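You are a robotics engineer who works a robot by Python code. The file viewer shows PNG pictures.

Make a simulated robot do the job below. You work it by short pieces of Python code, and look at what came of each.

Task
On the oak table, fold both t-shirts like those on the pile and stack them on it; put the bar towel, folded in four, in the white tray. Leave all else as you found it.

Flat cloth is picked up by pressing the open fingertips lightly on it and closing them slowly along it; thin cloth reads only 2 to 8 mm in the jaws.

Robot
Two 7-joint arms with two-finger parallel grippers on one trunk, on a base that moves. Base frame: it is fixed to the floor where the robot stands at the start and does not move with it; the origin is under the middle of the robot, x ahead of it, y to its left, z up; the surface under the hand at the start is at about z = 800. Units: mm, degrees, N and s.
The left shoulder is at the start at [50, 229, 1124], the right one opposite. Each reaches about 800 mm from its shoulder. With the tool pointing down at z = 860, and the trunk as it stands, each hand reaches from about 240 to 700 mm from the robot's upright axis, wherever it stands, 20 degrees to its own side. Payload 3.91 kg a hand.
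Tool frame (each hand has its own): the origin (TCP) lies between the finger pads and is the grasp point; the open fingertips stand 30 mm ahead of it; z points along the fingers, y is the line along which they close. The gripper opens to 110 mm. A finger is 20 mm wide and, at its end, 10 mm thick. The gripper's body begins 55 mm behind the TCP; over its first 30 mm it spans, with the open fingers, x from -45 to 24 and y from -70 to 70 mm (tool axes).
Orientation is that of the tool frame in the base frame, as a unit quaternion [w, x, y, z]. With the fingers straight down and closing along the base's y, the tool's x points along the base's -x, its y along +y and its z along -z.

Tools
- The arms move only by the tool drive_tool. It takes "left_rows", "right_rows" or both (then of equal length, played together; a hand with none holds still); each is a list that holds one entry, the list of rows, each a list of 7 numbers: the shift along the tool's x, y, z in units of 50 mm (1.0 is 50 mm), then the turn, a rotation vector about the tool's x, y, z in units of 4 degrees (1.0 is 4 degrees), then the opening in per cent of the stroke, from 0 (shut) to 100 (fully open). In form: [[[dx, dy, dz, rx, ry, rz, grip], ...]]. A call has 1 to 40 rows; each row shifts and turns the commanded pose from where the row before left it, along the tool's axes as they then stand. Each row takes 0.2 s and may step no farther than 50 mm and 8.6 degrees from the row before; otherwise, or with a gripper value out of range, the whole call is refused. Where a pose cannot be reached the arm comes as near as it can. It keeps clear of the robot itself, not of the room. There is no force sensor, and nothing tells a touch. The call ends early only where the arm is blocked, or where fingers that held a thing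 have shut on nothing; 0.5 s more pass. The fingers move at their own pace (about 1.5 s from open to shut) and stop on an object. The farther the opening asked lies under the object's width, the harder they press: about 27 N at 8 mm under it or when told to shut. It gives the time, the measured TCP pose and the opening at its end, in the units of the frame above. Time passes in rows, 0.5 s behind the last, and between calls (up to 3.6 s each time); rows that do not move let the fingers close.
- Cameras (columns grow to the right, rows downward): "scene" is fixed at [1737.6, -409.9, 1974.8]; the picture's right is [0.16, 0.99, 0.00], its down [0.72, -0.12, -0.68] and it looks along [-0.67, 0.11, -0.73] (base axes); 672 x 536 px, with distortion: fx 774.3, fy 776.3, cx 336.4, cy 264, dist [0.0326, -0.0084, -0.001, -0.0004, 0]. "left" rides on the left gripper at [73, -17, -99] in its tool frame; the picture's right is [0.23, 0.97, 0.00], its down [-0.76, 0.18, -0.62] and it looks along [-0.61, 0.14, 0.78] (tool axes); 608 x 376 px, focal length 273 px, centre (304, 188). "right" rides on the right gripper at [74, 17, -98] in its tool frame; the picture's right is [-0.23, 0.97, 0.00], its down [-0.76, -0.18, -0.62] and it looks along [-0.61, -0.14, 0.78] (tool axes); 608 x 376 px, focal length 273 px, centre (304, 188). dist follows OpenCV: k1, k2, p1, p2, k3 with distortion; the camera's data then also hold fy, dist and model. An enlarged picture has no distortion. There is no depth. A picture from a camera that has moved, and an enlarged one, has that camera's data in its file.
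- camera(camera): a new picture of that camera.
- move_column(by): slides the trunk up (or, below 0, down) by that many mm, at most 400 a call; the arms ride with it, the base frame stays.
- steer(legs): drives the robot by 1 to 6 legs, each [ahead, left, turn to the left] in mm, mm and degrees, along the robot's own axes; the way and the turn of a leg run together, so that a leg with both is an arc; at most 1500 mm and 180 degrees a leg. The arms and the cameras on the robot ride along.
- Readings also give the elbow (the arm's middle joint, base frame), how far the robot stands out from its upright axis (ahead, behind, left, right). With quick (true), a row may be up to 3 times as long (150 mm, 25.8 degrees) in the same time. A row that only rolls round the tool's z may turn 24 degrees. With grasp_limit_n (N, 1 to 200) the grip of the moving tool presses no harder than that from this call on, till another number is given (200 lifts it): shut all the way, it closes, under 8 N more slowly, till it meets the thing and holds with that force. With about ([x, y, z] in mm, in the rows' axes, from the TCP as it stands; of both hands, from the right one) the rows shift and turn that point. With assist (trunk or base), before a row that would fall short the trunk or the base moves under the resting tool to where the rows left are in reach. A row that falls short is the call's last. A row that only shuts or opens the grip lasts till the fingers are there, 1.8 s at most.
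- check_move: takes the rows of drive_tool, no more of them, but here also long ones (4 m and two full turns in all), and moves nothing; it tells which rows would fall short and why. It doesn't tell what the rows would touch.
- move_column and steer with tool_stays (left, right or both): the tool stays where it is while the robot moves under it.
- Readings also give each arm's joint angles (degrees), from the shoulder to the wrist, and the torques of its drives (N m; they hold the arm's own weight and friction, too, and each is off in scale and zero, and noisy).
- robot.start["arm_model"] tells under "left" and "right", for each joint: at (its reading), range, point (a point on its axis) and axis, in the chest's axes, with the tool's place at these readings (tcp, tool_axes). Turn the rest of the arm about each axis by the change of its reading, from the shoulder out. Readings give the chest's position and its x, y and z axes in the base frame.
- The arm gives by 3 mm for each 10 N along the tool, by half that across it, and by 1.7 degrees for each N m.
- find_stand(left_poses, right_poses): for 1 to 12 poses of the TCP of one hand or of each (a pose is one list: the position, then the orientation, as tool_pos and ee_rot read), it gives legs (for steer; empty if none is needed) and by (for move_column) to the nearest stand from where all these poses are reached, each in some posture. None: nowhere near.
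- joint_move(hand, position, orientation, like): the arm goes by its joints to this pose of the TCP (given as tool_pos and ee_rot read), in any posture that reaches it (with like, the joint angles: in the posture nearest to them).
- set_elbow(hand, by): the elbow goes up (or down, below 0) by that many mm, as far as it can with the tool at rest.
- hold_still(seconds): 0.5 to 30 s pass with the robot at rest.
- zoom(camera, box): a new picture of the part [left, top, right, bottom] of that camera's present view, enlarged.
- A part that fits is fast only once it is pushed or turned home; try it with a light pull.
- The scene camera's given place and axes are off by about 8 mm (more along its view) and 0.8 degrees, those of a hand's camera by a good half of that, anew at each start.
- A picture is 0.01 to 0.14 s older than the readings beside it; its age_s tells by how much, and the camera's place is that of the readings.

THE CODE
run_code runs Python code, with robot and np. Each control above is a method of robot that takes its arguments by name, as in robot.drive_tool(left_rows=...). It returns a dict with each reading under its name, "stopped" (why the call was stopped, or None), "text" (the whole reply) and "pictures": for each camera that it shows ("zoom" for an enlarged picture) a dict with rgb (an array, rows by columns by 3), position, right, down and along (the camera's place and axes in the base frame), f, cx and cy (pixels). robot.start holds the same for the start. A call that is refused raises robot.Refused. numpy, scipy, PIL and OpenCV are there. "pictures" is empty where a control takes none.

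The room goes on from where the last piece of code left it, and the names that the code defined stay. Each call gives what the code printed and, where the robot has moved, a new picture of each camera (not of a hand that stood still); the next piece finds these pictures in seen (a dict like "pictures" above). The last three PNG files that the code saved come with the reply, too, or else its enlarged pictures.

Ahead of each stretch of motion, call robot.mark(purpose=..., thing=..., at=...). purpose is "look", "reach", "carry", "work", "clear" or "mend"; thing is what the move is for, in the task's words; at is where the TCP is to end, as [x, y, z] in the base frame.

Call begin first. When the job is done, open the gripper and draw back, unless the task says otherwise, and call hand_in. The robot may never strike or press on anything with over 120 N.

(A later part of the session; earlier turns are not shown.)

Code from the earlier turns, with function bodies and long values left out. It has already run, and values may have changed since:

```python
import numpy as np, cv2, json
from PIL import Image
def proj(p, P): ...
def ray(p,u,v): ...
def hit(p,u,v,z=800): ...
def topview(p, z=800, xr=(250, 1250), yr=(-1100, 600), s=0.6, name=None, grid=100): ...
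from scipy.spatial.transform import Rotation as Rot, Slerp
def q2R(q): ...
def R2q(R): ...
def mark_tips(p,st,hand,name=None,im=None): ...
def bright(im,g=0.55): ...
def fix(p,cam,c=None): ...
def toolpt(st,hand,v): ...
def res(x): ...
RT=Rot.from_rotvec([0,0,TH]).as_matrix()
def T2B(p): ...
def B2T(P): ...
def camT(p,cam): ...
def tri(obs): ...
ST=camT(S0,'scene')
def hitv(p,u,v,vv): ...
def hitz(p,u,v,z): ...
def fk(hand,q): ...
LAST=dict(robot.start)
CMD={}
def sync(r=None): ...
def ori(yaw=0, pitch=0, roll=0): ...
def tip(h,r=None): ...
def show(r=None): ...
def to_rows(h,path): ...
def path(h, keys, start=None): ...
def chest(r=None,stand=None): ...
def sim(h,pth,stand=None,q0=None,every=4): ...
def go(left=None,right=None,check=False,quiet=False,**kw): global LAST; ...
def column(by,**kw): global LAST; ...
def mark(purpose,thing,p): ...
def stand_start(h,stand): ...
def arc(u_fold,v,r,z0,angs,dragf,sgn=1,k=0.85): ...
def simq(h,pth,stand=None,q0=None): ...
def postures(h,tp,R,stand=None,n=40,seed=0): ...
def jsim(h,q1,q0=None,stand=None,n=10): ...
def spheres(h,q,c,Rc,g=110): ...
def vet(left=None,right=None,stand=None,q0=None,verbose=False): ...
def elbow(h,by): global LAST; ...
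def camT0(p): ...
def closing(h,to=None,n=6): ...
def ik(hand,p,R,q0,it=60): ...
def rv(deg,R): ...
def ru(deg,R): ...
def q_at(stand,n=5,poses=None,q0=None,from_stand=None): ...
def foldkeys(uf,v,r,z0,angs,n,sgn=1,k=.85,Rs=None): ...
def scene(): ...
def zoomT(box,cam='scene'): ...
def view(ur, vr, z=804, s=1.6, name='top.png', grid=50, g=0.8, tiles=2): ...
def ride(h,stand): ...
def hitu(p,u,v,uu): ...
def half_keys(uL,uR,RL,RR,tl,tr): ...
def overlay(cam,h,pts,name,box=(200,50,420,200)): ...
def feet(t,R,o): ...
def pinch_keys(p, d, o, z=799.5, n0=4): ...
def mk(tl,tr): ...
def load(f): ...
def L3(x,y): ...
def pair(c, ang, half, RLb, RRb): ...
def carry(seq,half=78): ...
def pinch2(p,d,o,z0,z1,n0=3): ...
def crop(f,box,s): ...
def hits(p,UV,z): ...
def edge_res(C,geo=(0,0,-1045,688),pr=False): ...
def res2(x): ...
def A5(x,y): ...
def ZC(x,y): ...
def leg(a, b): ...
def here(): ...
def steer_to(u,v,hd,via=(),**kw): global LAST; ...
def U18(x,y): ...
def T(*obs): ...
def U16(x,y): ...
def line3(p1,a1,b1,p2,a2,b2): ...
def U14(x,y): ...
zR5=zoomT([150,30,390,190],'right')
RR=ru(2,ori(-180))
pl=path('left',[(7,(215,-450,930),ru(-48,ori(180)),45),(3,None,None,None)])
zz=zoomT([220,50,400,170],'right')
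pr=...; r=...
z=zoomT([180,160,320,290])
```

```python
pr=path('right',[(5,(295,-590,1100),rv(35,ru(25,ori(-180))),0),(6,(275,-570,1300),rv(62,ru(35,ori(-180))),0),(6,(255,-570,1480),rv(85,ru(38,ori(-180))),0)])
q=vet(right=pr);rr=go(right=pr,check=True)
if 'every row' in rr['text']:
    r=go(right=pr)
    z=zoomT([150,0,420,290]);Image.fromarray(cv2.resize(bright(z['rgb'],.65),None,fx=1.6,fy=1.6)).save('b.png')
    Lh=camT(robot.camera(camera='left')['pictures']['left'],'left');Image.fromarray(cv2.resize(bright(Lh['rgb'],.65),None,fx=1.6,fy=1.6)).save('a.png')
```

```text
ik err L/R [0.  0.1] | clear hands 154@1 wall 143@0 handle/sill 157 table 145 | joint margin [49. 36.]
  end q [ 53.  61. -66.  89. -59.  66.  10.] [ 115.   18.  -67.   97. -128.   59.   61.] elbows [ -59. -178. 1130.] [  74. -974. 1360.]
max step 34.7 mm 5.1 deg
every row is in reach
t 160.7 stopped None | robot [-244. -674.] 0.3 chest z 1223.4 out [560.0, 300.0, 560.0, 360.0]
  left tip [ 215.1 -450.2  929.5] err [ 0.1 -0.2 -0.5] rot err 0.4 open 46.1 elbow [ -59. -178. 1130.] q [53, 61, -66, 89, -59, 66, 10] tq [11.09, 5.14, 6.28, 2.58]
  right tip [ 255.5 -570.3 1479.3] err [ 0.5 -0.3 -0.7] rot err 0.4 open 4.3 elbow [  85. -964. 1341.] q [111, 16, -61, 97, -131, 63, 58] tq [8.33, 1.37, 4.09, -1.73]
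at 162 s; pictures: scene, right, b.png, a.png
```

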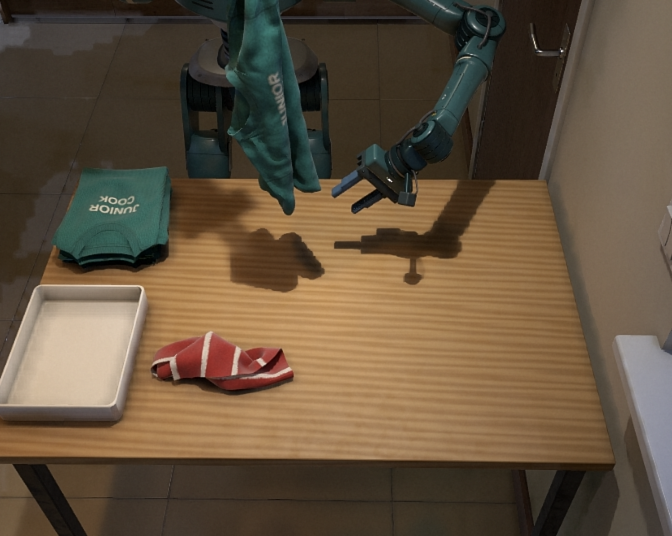

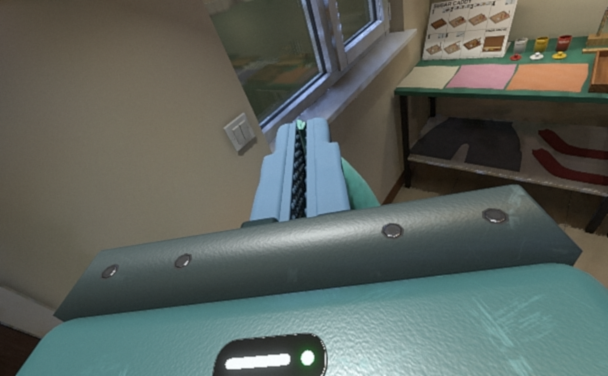

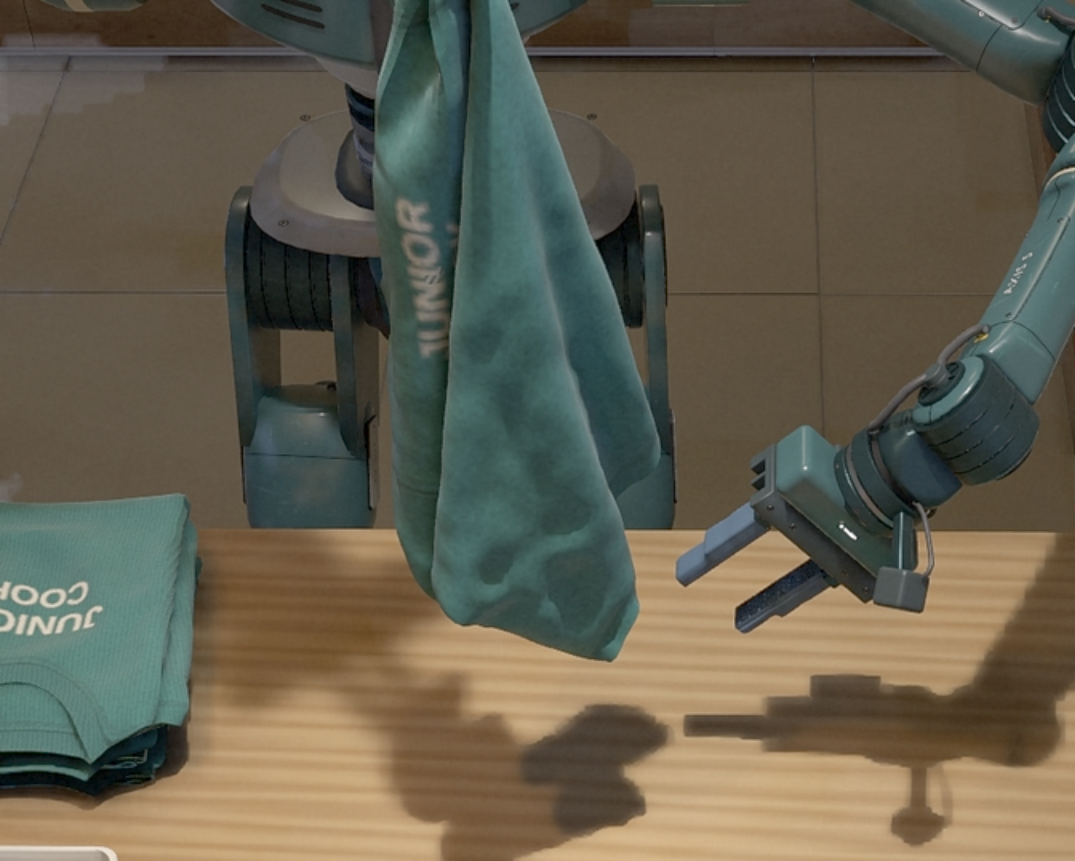

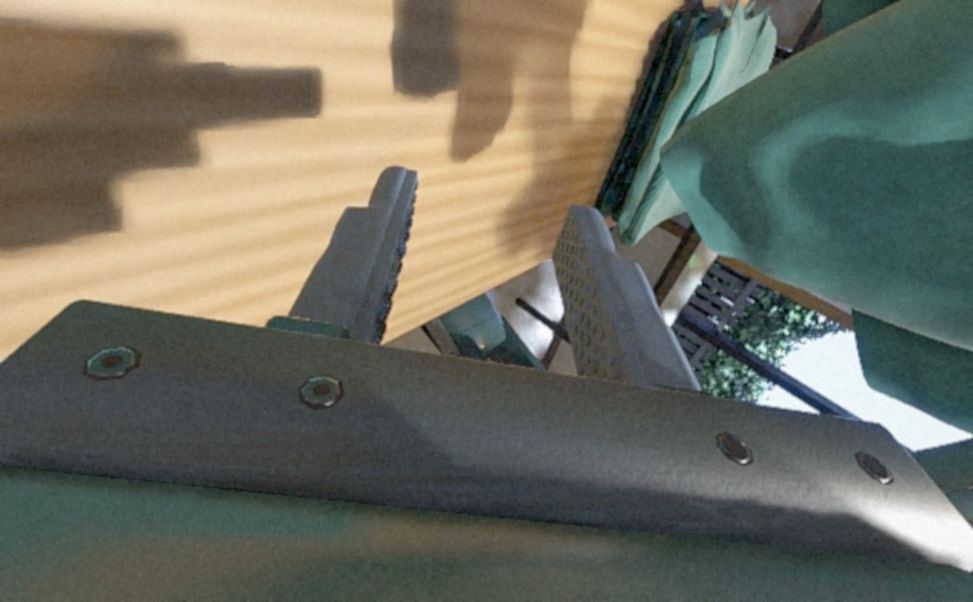

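```python
z=zoomT([190,0,390,240]);Image.fromarray(cv2.resize(bright(z['rgb'],.6),None,fx=1.8,fy=1.8,interpolation=cv2.INTER_CUBIC)).save('b.png')
rr=robot.camera(camera='left');Lh=camT(rr['pictures']['left'],'left');Image.fromarray(cv2.resize(bright(Lh['rgb'],.65),None,fx=1.6,fy=1.6)).save('a.png')
z2=zoomT([190,0,390,240]);print(np.abs(z2['rgb'].astype(float)-z['rgb']).mean(),rr.get('time'),z['rgb'].shape)
```

```text
1.0338371098129462 None (538, 672, 3)
at 166 s; pictures: b.png, a.png
```

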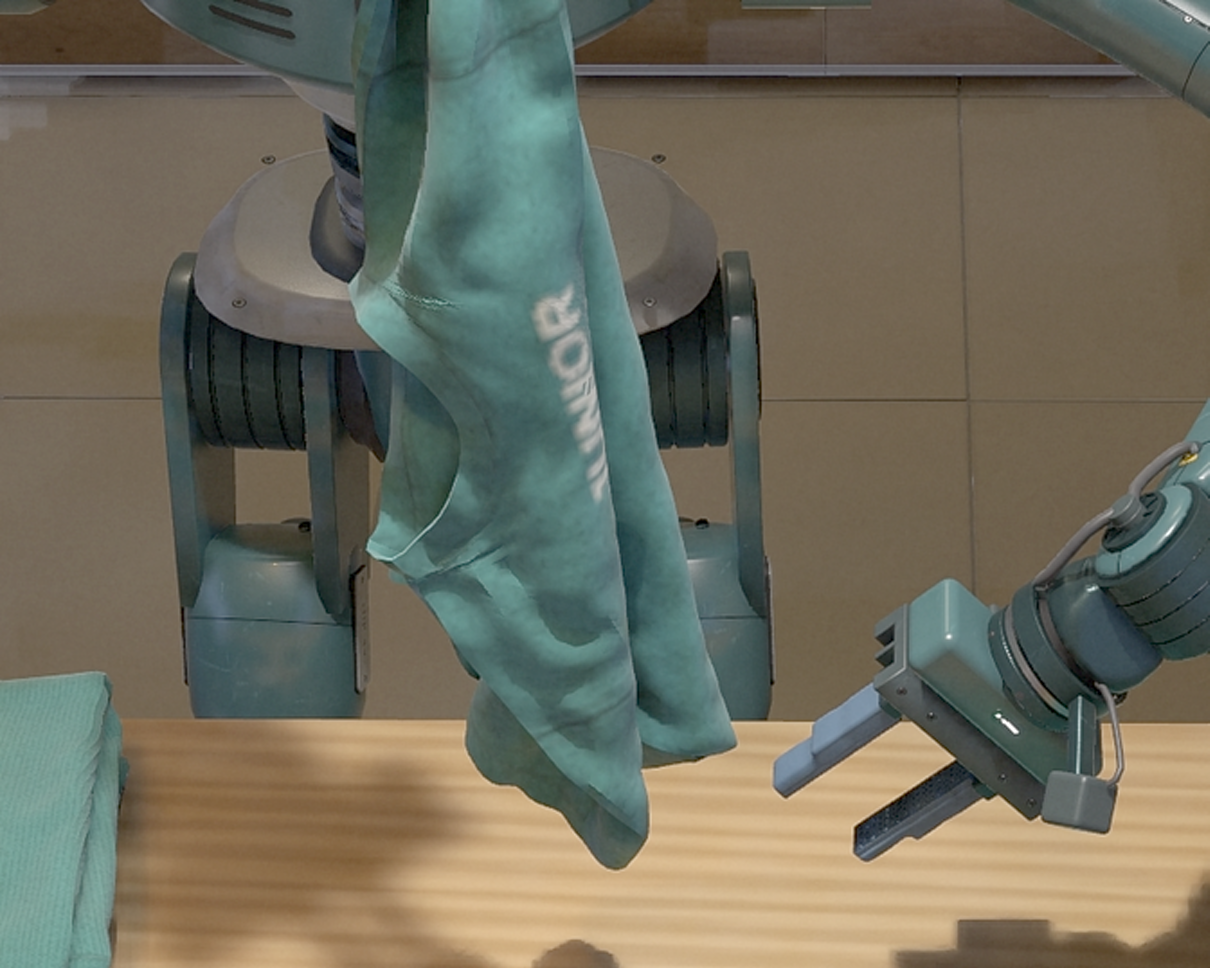

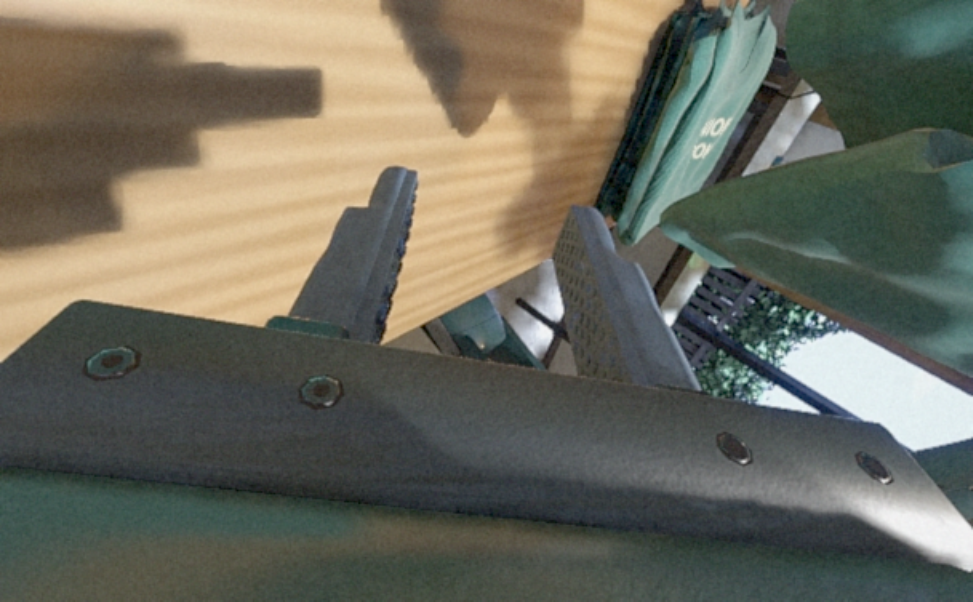

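```python
res_=[]
for i in range(2):
    zA_=zoomT([240,140,352,230]);zB_=zoomT([390,0,608,250],'left');res_.append((zA_,zB_))
    if i==0: robot.hold_still(seconds=0.7)
Image.fromarray(np.hstack([bright(a['rgb'],.6) for a,b in res_])).save('a.png')
Image.fromarray(np.hstack([bright(b['rgb'],.6) for a,b in res_])).save('b.png')
print(T((z,U18(735,745)),(Lh,U16(660,222))))
```

```text
[ 223.3 -487.3  979.3] [4.3 4.3]
[ 223.30706793 -487.30065886  979.25691565]
at 167 s; pictures: scene, a.png, b.png
```

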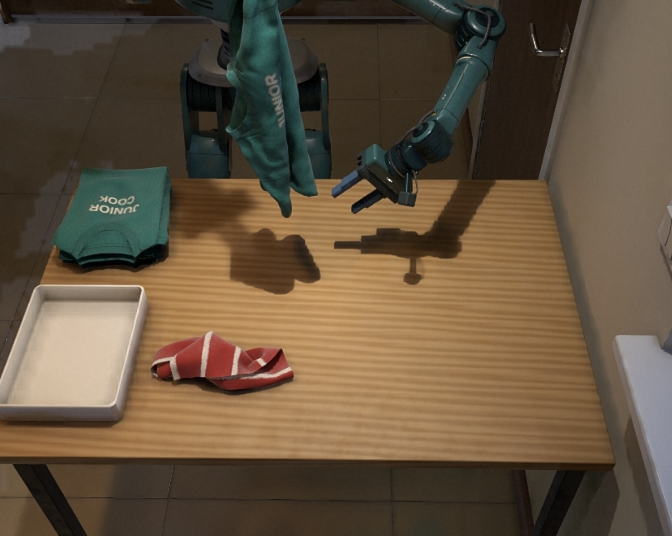

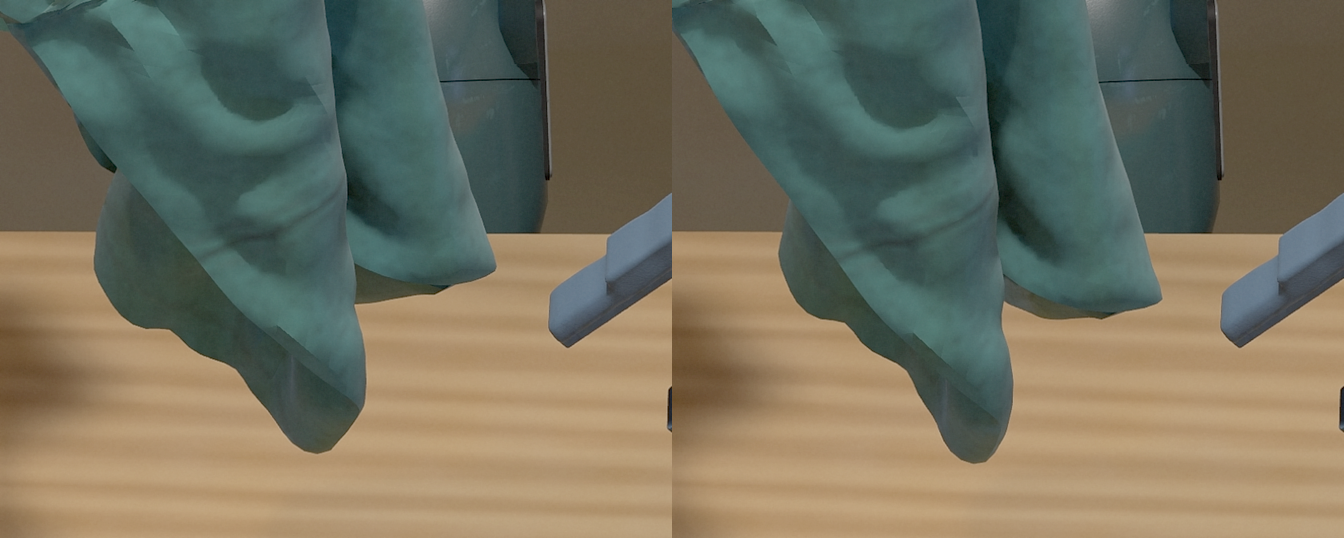

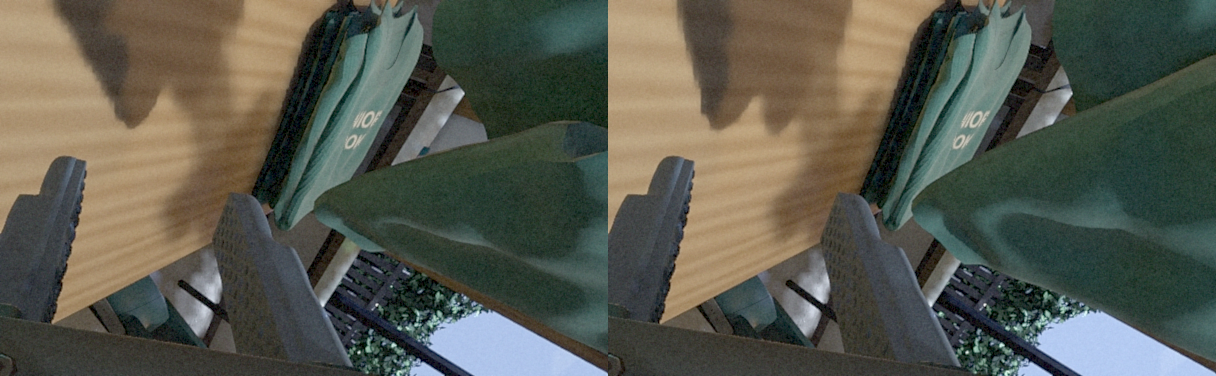

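```python
robot.hold_still(seconds=4)
res_=[]
for i in range(2):
    zA_=zoomT([240,140,352,230]);zB_=zoomT([390,0,608,250],'left');res_.append((zA_,zB_))
    if i==0: robot.hold_still(seconds=0.5)
Image.fromarray(np.hstack([bright(a['rgb'],.55) for a,b in res_])).save('a.png')
Image.fromarray(np.hstack([bright(b['rgb'],.55) for a,b in res_])).save('b.png')
```

```text
at 172 s; pictures: scene, a.png, b.png
```

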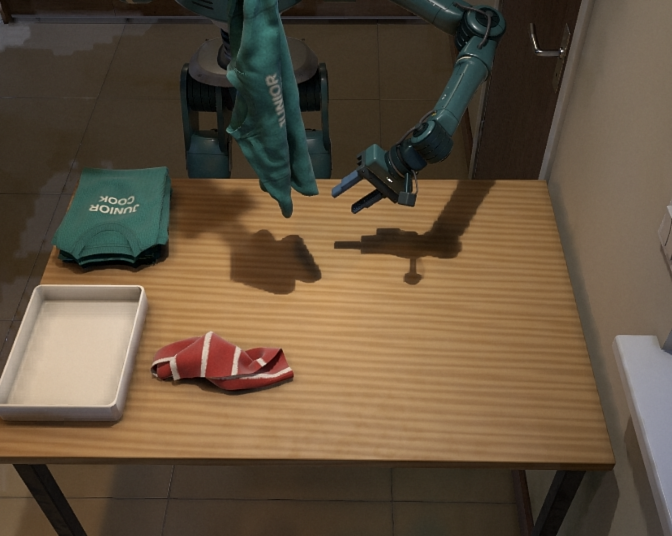

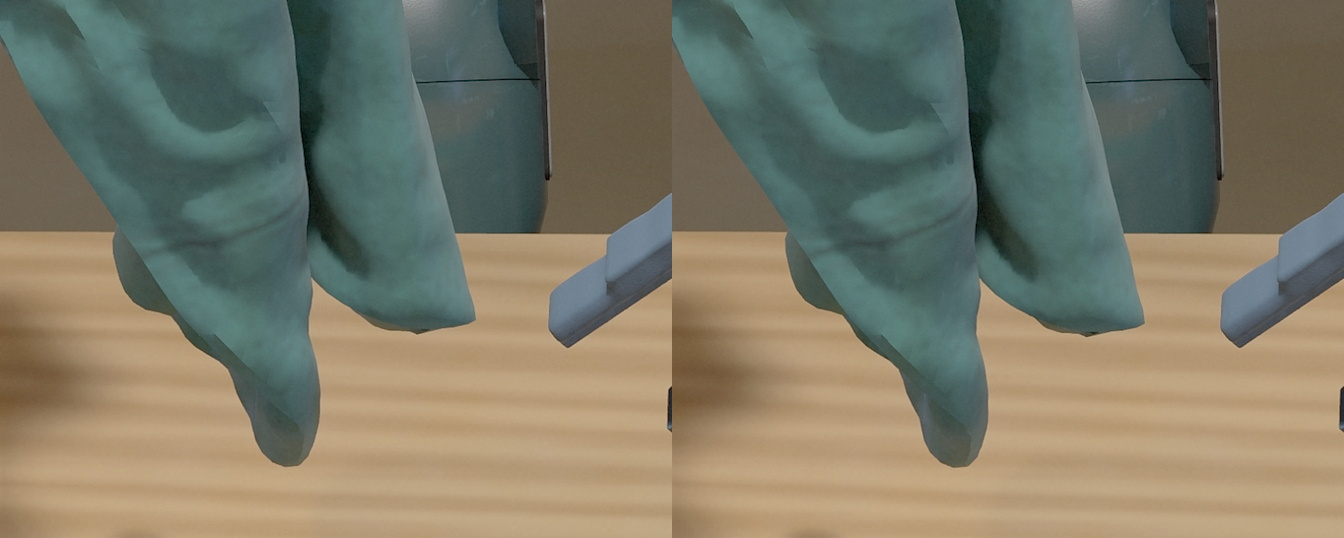

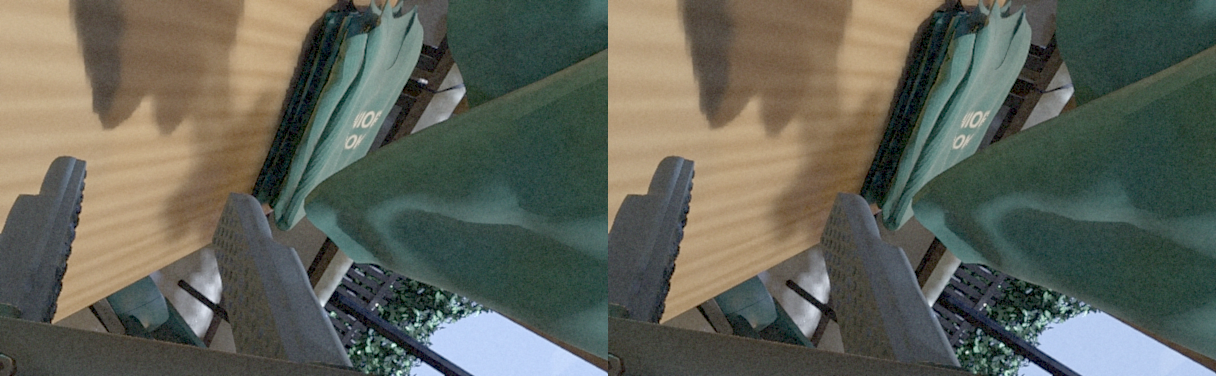

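```python
zA_,zB_=res_[1]
for a_ in [(305,205),(358,262),(330,175),(450,60)]:
    for b_ in [(418,334),(471,323),(375,322),(290,467),(118,260)]:
        P,e=tri([(zB_,a_),(zA_,b_)])
        if e[0]<8: print(a_,b_,P.round(0),np.round(e[0],1),round(np.linalg.norm(P-tip('right'))))
zq=zoomT([400,60,608,260],'left');Image.fromarray(cv2.resize(bright(zq['rgb'],.5),None,fx=1.8,fy=1.8)).save('a.png')
zs=zoomT([200,0,370,230]);Image.fromarray(cv2.resize(bright(zs['rgb'],.55),None,fx=1.8,fy=1.8)).save('b.png')
```

```text
(305, 205) (418, 334) [ 221. -510.  963.] 5.8 522
(305, 205) (471, 323) [ 226. -493.  969.] 3.4 518
(305, 205) (375, 322) [ 214. -525.  960.] 4.5 523
(305, 205) (118, 260) [ 175. -612.  942.] 1.9 545
(330, 175) (418, 334) [ 233. -510.  969.] 1.9 515
(330, 175) (471, 323) [ 237. -493.  974.] 0.1 512
(330, 175) (375, 322) [ 228. -524.  967.] 0.3 516
(450, 60) (418, 334) [ 273. -507.  992.] 7.6 492
at 172 s; pictures: a.png, b.png
```

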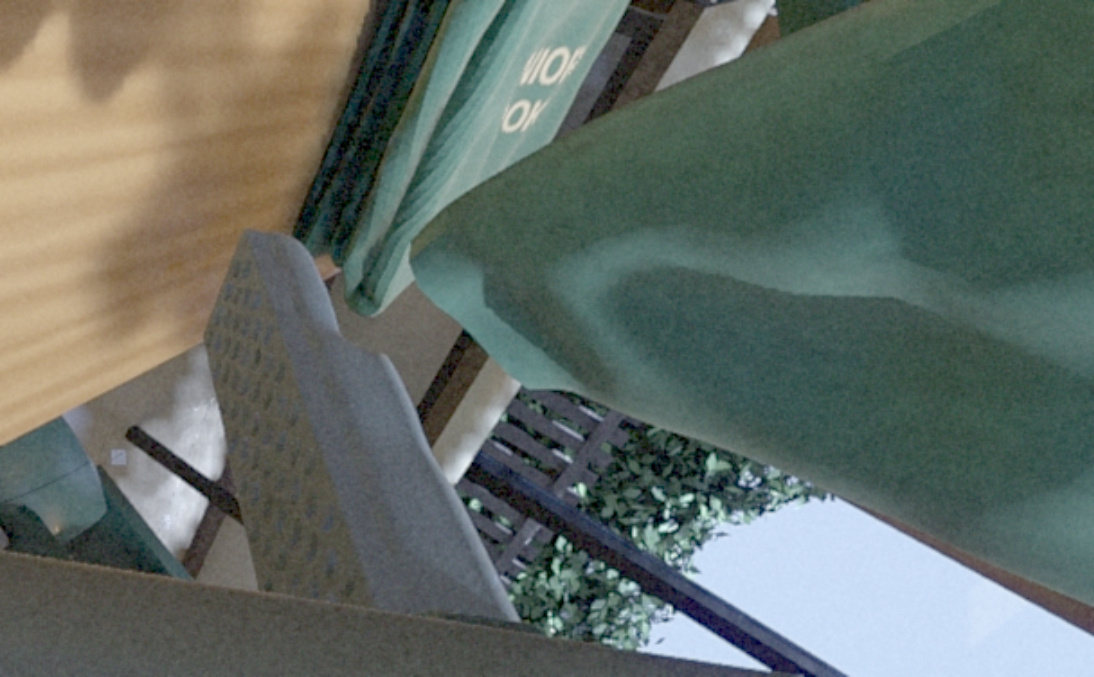

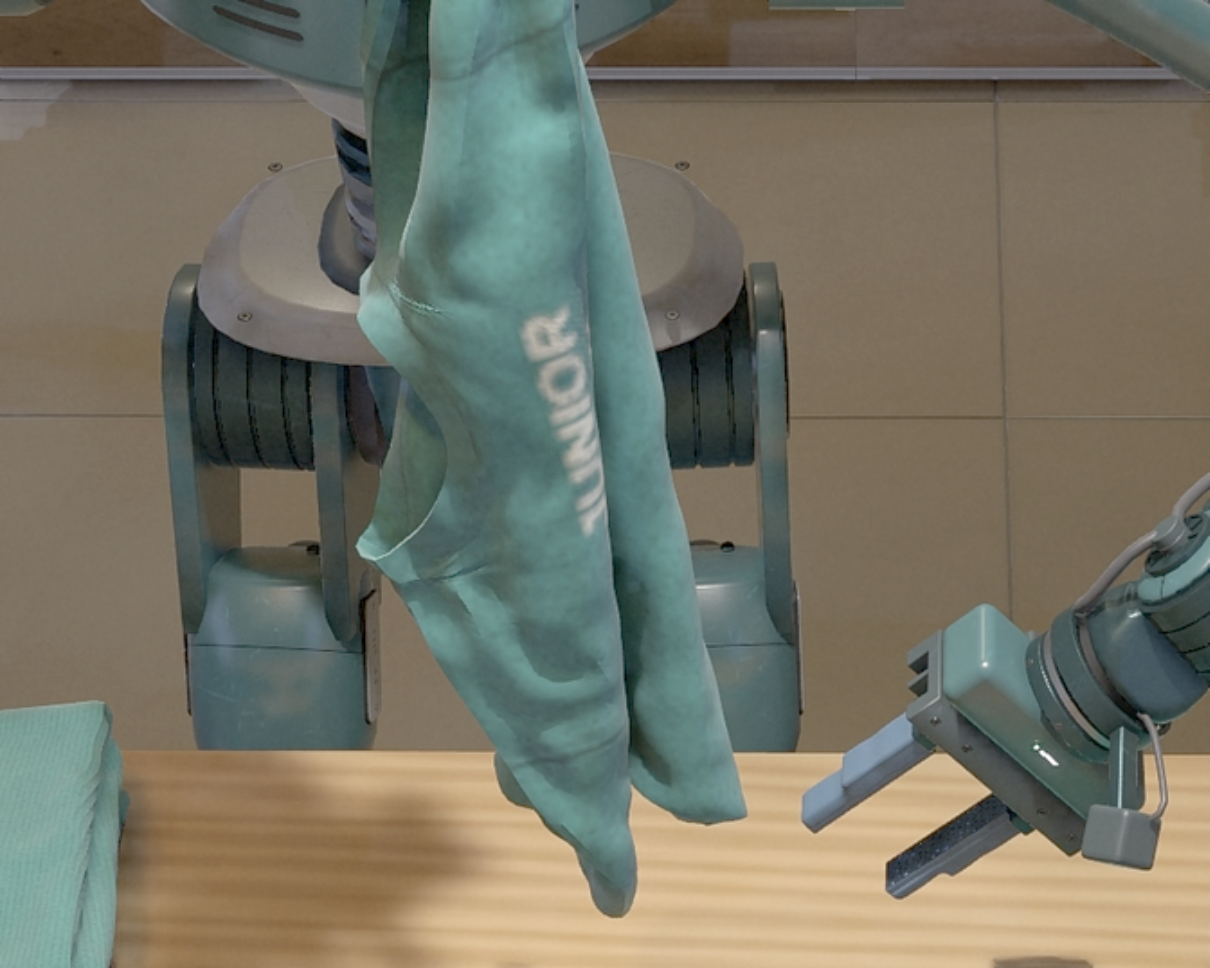

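```python
def aim(az,el,roll):
    # tool z at azimuth az (from +U toward +V), elevation el; roll 0: camera on top, 90: camera to the right, 180: below
    zz=np.array([np.cos(np.radians(el))*np.cos(np.radians(az)),np.cos(np.radians(el))*np.sin(np.radians(az)),np.sin(np.radians(el))])
    x=np.array([0,0,1.])-zz*zz[2];x/=np.linalg.norm(x);R=np.stack([x,np.cross(zz,x),zz],1)
    return R@Rot.from_euler('z',roll,degrees=True).as_matrix()
def azel(R):
    zz=R[:,2];az=np.degrees(np.arctan2(zz[1],zz[0]));el=np.degrees(np.arcsin(zz[2]));M=aim(az,el,0).T@R
    return np.round([az,el,np.degrees(np.arctan2(M[1,0],M[0,0]))])
print(azel(CMD['left'][1]),azel(CMD['right'][1]))
print('sleeve tip',[hitu(zA_,290,467,u).round(0) for u in (250,270,290)],'behind',[hitu(zA_,135,305,u).round(0) for u in (170,200,230,260)])
for roll in (0,-90,90,180):
    pl=path('left',[(5,(160,-410,950),aim(-70,-22,-45+roll/2 if roll<=90 else -130),60),(5,(110,-420,975),aim(-52,-3,roll),60)])
    print(roll);q=vet(pl)
```

```text
[-90. -42. -90.] [38. -4.  3.]
sleeve tip [array([ 250., -552.,  924.]), array([ 270., -549.,  944.]), array([ 290., -547.,  963.])] behind [array([ 170., -608.,  920.]), array([ 200., -604.,  948.]), array([ 230., -599.,  975.]), array([ 260., -594., 1002.])]
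0
ik err L/R [0.1 0. ] | clear hands 398@0 wall 95@8 handle/sill 121 table 130 | joint margin [ 3. 33.]
  end q [  35.   91.  -89.  118.   42.   44. -169.] [ 111.   16.  -61.   97. -131.   63.   58.] elbows [-188. -130. 1210.] [  85. -964. 1340.]
-90
ik err L/R [0.1 0. ] | clear hands 397@0 wall 95@9 handle/sill 122 table 115 | joint margin [26. 33.]
  end q [  8.  91. -62. 118.  42.  45. -79.] [ 111.   16.  -61.   97. -131.   63.   58.] elbows [-187. -130. 1212.] [  85. -964. 1340.]
90
ik err L/R [60.  0.] | clear hands 398@0 wall 95@6 handle/sill 121 table 140 | joint margin [ 1. 33.]
  end q [ 142.  146. -146.  122.  -59.   57. -170.] [ 111.   16.  -61.   97. -131.   63.   58.] elbows [-338. -258. 1015.] [  85. -964. 1340.]
180
ik err L/R [0.2 0. ] | clear hands 397@0 wall 95@9 handle/sill 123 table 78 | joint margin [26. 33.]
  end q [ 15.  91. -69. 118.  42.  45.  11.] [ 111.   16.  -61.   97. -131.   63.   58.] elbows [-187. -130. 1211.] [  85. -964. 1340.]
at 172 s; pictures: none, as the robot has not moved
```

```python
mark('reach','crumpled t-shirt',(170,-540,950))
pl=path('left',[(7,(165,-415,945),aim(-72,-22,-135),60),(7,(112,-440,950),aim(-52,0,180),60)])
q=vet(pl);rr=go(pl,check=True)
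if 'every row' in rr['text']:
    r=go(pl)
    zL7=zoomT([100,0,500,240],'left');Image.fromarray(cv2.resize(bright(zL7['rgb'],.55)[::-1,::-1],None,fx=1.8,fy=1.8)).save('a.png')
```

```text
ik err L/R [0. 0.] | clear hands 396@0 wall 99@11 handle/sill 119 table 48 | joint margin [30. 33.]
  end q [  9.  83. -65. 114.  41.  45.   8.] [ 111.   16.  -61.   97. -131.   63.   58.] elbows [-180. -135. 1170.] [  85. -964. 1340.]
max step 12.6 mm 8.5 deg
every row is in reach
t 175.3 stopped None | robot [-244. -674.] 0.3 chest z 1223.4 out [510.0, 300.0, 600.0, 360.0]
  left tip [ 112.2 -439.8  949.7] err [ 0.2  0.2 -0.3] rot err 0.2 open 59.4 elbow [-182. -134. 1169.] q [9, 83, -65, 114, 42, 45, 7] tq [4.58, 9.1, 4.16, 3.7]
  right tip [ 255.6 -570.5 1478.9] err [ 0.6 -0.5 -1.1] rot err 0.4 open 4.3 elbow [  85. -964. 1340.] q [111, 16, -61, 97, -131, 63, 58] tq [8.66, 0.98, 4.1, -2.03]
at 175 s; pictures: scene, left, a.png
```

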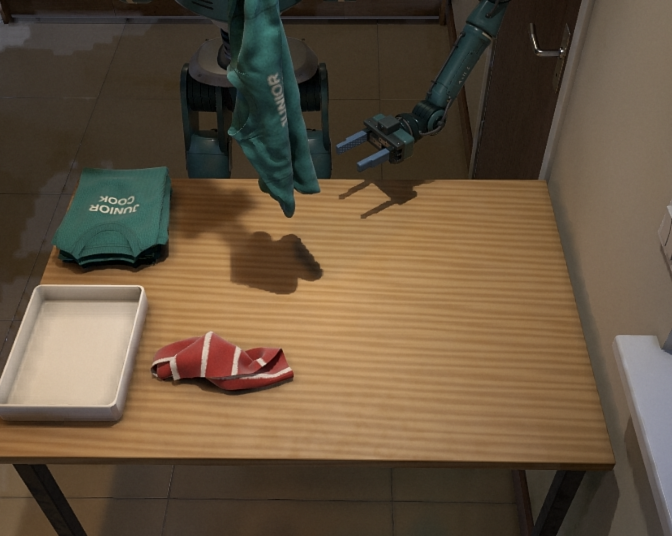

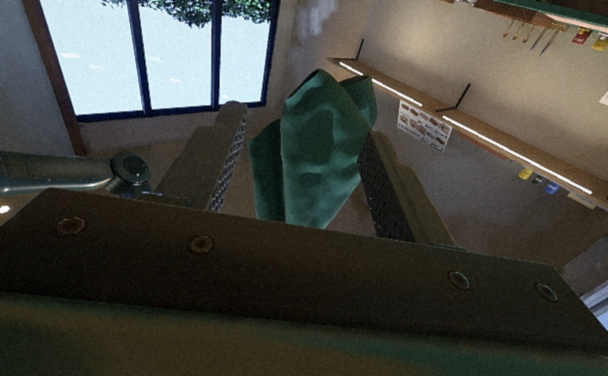

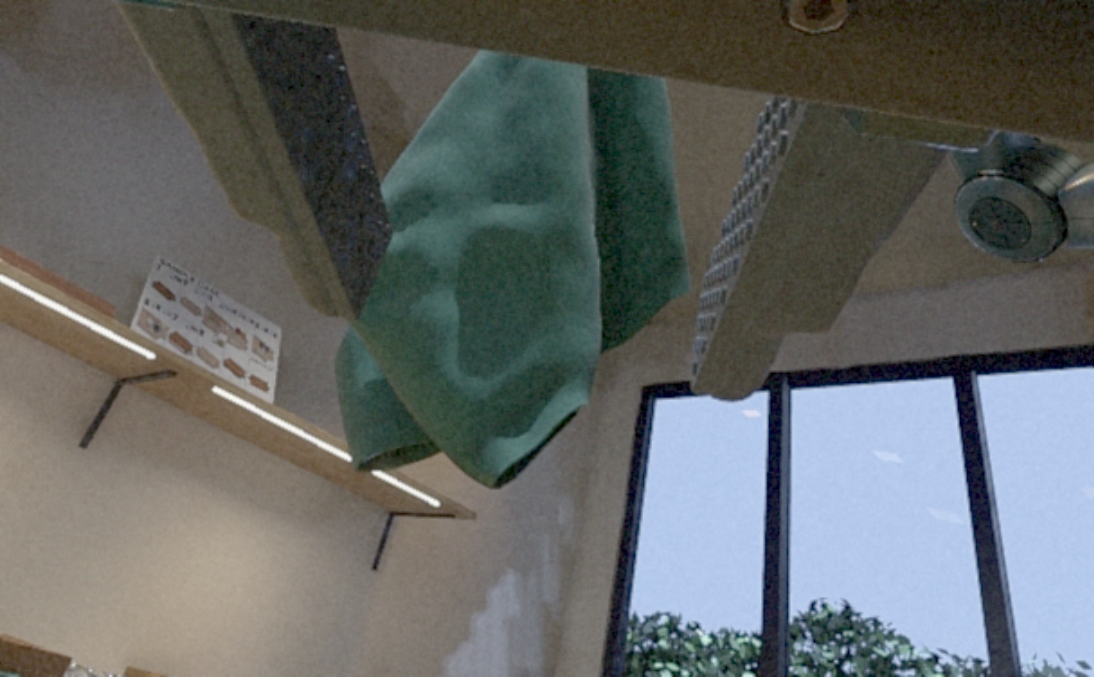

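```python
zA_=zoomT([240,130,352,230]);zB_=zoomT([240,50,400,170],'left')
Image.fromarray(bright(zA_['rgb'],.55)).save('a.png');Image.fromarray(cv2.resize(bright(zB_['rgb'],.5),None,fx=1.6,fy=1.6)).save('b.png')
```

```text
at 175 s; pictures: a.png, b.png
```

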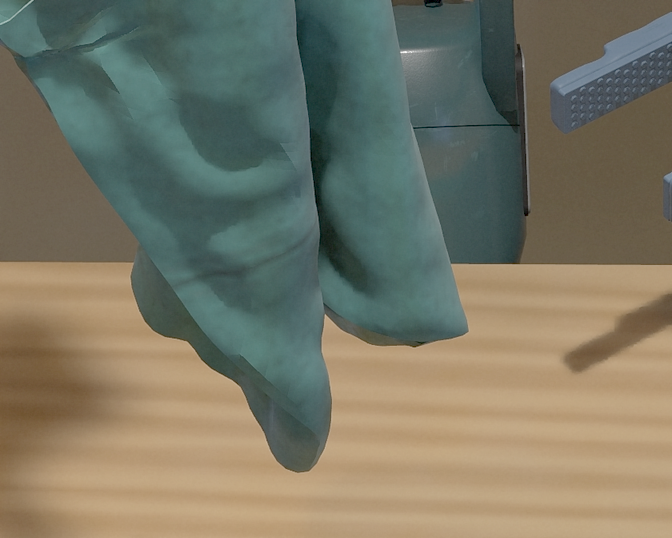

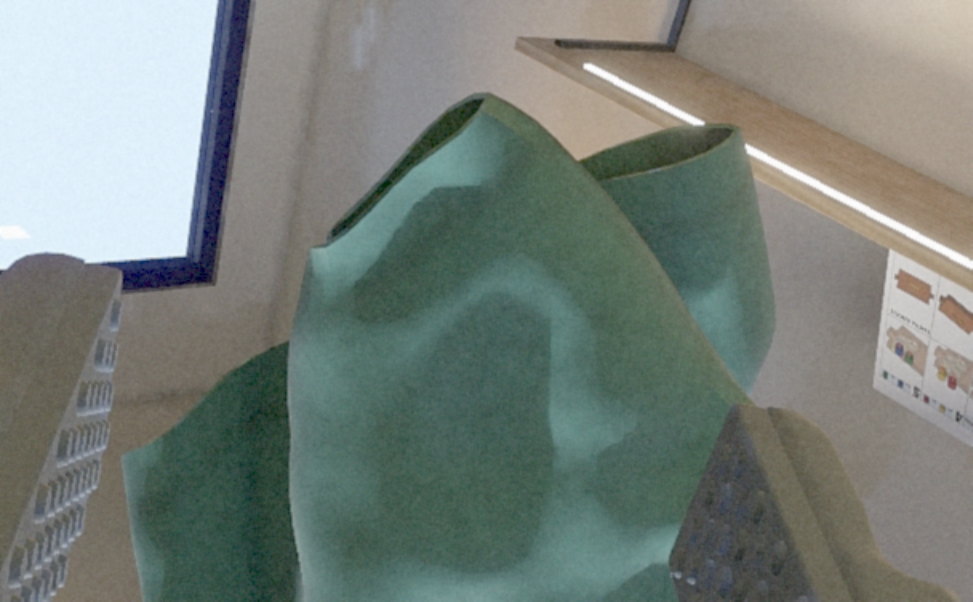

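```python
for n,a_ in [('tip',(485,94)),('hem bend',(320,247)),('sleeve',(735,125)),('rear',(122,457)),('seam',(740,400))]:
    for b_ in [(420,346),(467,333),(385,346),(300,472),(132,280),(325,312)]:
        P,e=tri([(zB_,U16(*a_)),(zA_,b_)])
        if e[0]<7: print(n,b_,P.round(0),np.round(e[0],1),round(np.linalg.norm(P-tip('right'))))
print(T((zB_,U16(485,94)),(res_[1][1],(305,205))),T((zB_,U16(320,247)),(res_[1][1],(358,262))))
```

```text
tip (420, 346) [ 191. -511.  938.] 5.5 549
tip (467, 333) [ 176. -495.  932.] 6.4 559
tip (385, 346) [ 200. -523.  943.] 3.3 542
tip (325, 312) [ 207. -540.  955.] 6.2 528
hem bend (132, 280) [ 237. -604. 1008.] 4.0 473
sleeve (300, 472) [ 292. -543.  961.] 4.5 521
seam (420, 346) [ 276. -502. 1006.] 2.6 479
seam (467, 333) [ 255. -488.  995.] 1.0 492
seam (385, 346) [ 289. -512. 1015.] 5.1 470
[ 208.2 -537.   955. ] [5.4 5.4]
[ 189.2 -551.7  989.3] [4.1 4.1]
[ 208.19876696 -537.03987628  955.02749238] [ 189.2281175  -551.73362029  989.26108851]
at 175 s; pictures: none, as the robot has not moved
```

```python
zA_=zoomT([240,130,352,230]);zB_=zoomT([240,50,400,170],'left')
Image.fromarray(np.hstack([bright(zA_['rgb'],.55)[100:476],bright(zB_['rgb'],.5)])).save('a.png')
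```

```text
at 175 s; pictures: a.png
```

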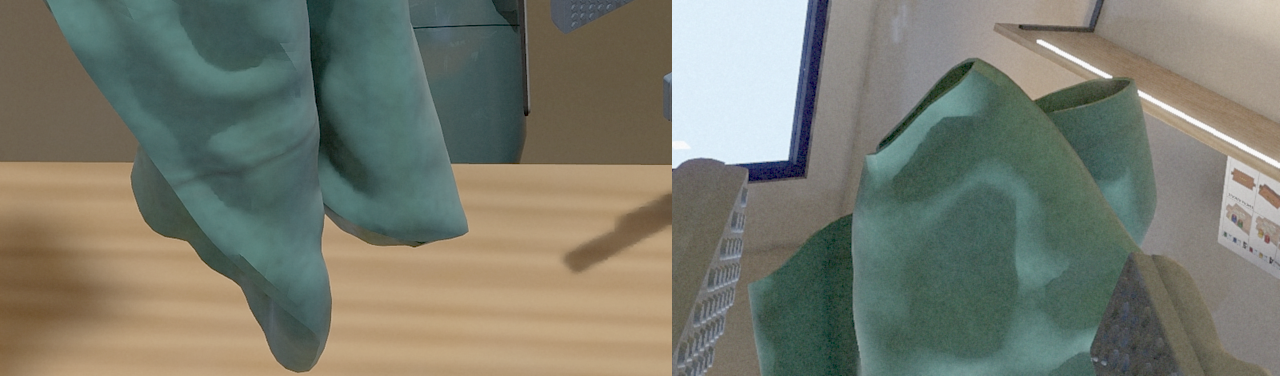

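```python
def on_ray(p,uv,P):
    d=ray(p,*uv);return p['position']+d*((np.array(P)-p['position'])@d)
A0=on_ray(zB_,U16(485,94),(191,-511,938));print(A0)
RL=aim(-52,0,180)
pl=path('left',[(4,A0+[0,0,12]-32*RL[:,2],RL,72)])
r=go(pl);robot.hold_still(seconds=1.0)
zA2=zoomT([250,130,362,230]);zB2=zoomT([220,40,400,175],'left')
Image.fromarray(bright(zA2['rgb'],.55)).save('a.png');Image.fromarray(bright(zB2['rgb'],.5)).save('b.png')
```

```text
[ 187.28793773 -513.26530867  942.03462129]
t 176.5 stopped None | robot [-244. -674.] 0.3 chest z 1223.4 out [510.0, 300.0, 590.0, 360.0]
  left tip [ 168.  -487.7  954.3] err [0.4 0.3 0.3] rot err 0.4 open 72.5 elbow [-157. -151. 1119.] q [16, 72, -62, 112, 38, 32, 13] tq [5.52, 8.16, 4.91, 4.16]
  right tip [ 255.5 -570.5 1479. ] err [ 0.5 -0.5 -1. ] rot err 0.4 open 4.3 elbow [  85. -964. 1340.] q [111, 16, -61, 97, -131, 63, 58] tq [8.45, 1.1, 4.15, -2.04]
at 177 s; pictures: scene, left, a.png, b.png
```

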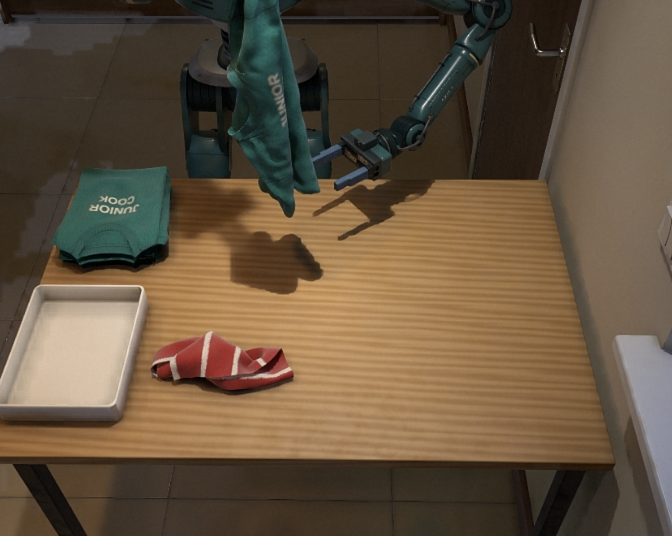

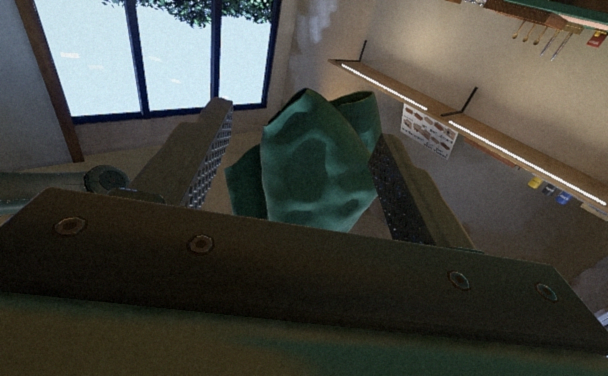

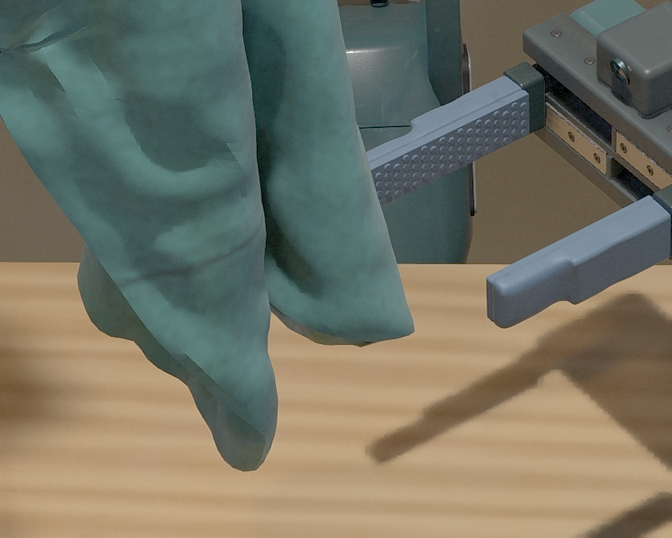

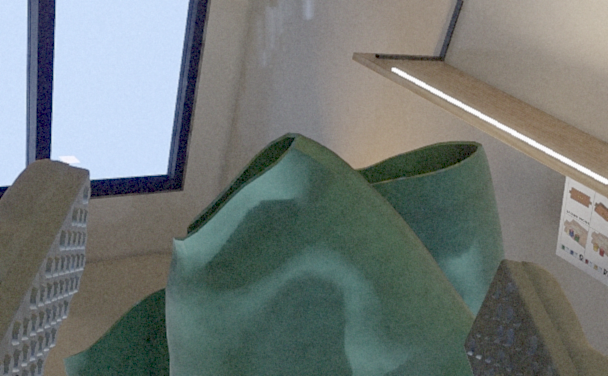

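```python
A1=T((zB_,U16(485,94)),(zB2,(295,134)));Hb=T((zB_,U16(320,247)),(zB2,(181,239)));T((zB_,U16(735,125)),(zB2,(479,143)))
T((zB2,(295,134)),(zA2,(366,346)));T((zB2,(295,134)),(zA2,(413,333)))
tl=tip('left',LAST);RLm=RT.T@q2R(LAST['left_ee_rot'])
for s in (-1,1): print(s,proj(zA2,tl+RLm@np.array([10,s*46.25,0])).round(0),proj(zA2,tl+RLm@np.array([-10,s*36.25,0])).round(0))
print('tip in tool',RLm.T@(A1-tl),'bend',RLm.T@(Hb-tl))
```

```text
[ 197.7 -523.5  945.7] [0.3 0.3]
[ 183.6 -542.6  981.2] [0.5 0.5]
[ 278.1 -528.9  953.4] [0. 0.]
[ 190.6 -510.7  937.4] [4.8 4.8]
[ 175.7 -494.5  930.2] [4.9 4.9]
-1 [354. 210.] [368. 183.]
1 [504. 346.] [486. 289.]
tip in tool [ 8.67104283  1.69905158 46.44791633] bend [-26.7637853  -21.22684316  53.00859722]
at 177 s; pictures: none, as the robot has not moved
```

```python
Pg=tip('left')+RL@np.array([-2,1,64.])
pl=path('left',[(4,Pg,RL,70),(5,None,None,14),(1,None,None,0),(2,None,None,0)])
r=go(pl)
zA2=zoomT([250,130,362,230]);zB2=zoomT([220,60,400,195],'left')
Image.fromarray(bright(zA2['rgb'],.55)).save('a.png');Image.fromarray(bright(zB2['rgb'],.5)).save('b.png')
```

```text
t 187.1 stopped None | robot [-244. -674.] 0.3 chest z 1224.0 out [510.0, 300.0, 560.0, 360.0]
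  left tip [ 207.8 -538.   956. ] err [ 0.  -0.1 -0. ] rot err 0.5 open 1.7 elbow [-124. -174. 1080.] q [24, 62, -64, 109, 38, 23, 13] tq [7.68, 6.28, 5.26, 4.36]
  right tip [ 255.5 -570.5 1478.9] err [ 0.5 -0.5 -1.1] rot err 0.4 open 4.3 elbow [  85. -964. 1341.] q [111, 16, -61, 97, -131, 63, 58] tq [8.69, 0.91, 4.09, -2.07]
at 187 s; pictures: scene, left, a.png, b.png
```

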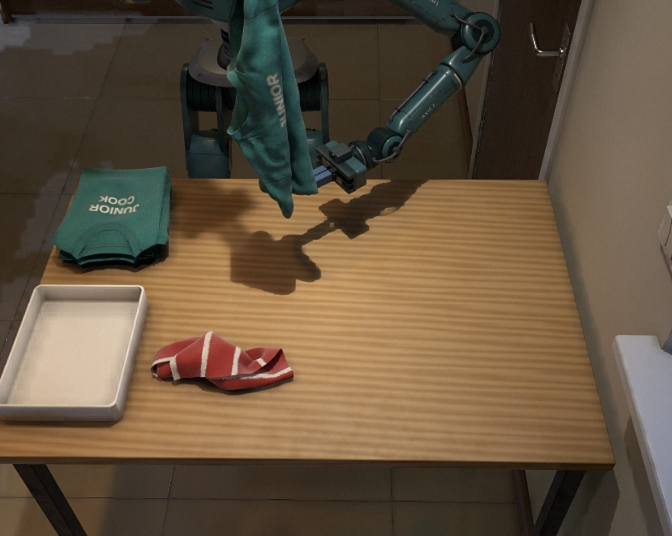

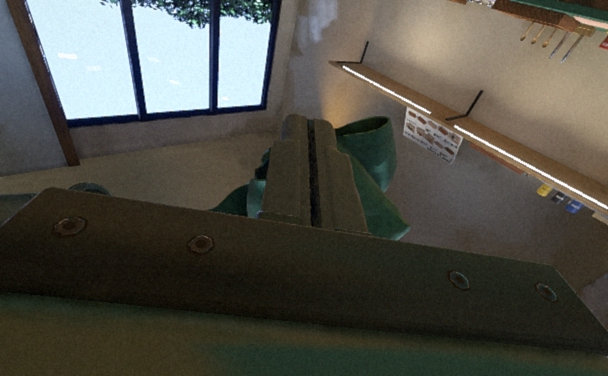

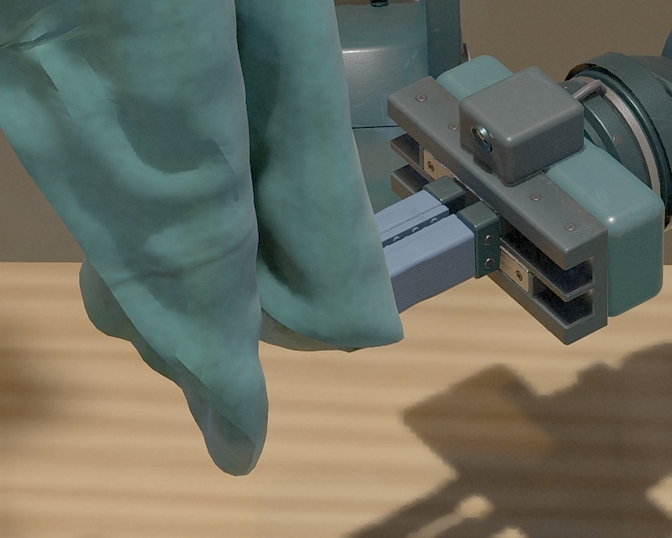

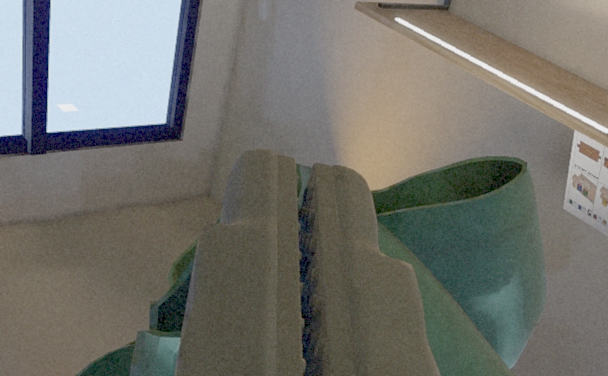

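```python
mark('work','crumpled t-shirt',(240,-470,1330))
pl=path('left',[(6,(215,-440,1030),aim(-45,0,-140),0),(6,(235,-390,1140),aim(-38,0,-100),0),(6,(250,-390,1250),aim(-35,0,-62),0)])
pr=path('right',[(6,(262,-650,1420),aim(38,-6,3),0),(6,(268,-740,1320),aim(36,-10,3),0),(6,(270,-800,1200),aim(34,-14,3),0)])
q=vet(pl,pr);rr=go(pl,pr,check=True)
if 'every row' in rr['text']:
    r=go(pl,pr);robot.hold_still(seconds=1.5)
    z=zoomT([110,10,430,270]);Image.fromarray(cv2.resize(bright(z['rgb'],.6),None,fx=1.7,fy=1.7,interpolation=cv2.INTER_CUBIC)).save('a.png')
    uv=proj(ST,tip('left'));z=zoomT([uv[0]-56,max(0,uv[1]-45),uv[0]+56,uv[1]+45]);Image.fromarray(bright(z['rgb'],.6)).save('b.png')
```

```text
ik err L/R [0.1 0.2] | clear hands 372@13 wall 95@9 handle/sill 96 table 62 | joint margin [20. 13.]
  end q [ 20. 102. -22. 124.  59.   9. -78.] [  41.   47.  -24.  131. -133.   58.   28.] elbows [-200. -135. 1282.] [  -40. -1120.  1073.]
max step 23.3 mm 6.8 deg
every row is in reach
t 191.2 stopped None | robot [-244. -674.] 0.3 chest z 1223.7 out [530.0, 300.0, 600.0, 570.0]
  left tip [ 249.9 -389.7 1249.9] err [-0.1  0.3 -0.1] rot err 0.2 open 1.7 elbow [-200. -134. 1278.] q [22, 101, -23, 124, 56, 8, -76] tq [5.89, 8.66, 6.68, -0.26]
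  right tip [ 269.9 -800.1 1198.4] err [-0.1 -0.1 -1.6] rot err 0.1 open 4.3 elbow [  -56. -1174.  1193.] q [74, 66, -66, 131, -138, 39, 53] tq [6.9, 1.91, 4.34, 0.18]
at 193 s; pictures: scene, right, left, a.png, b.png
```

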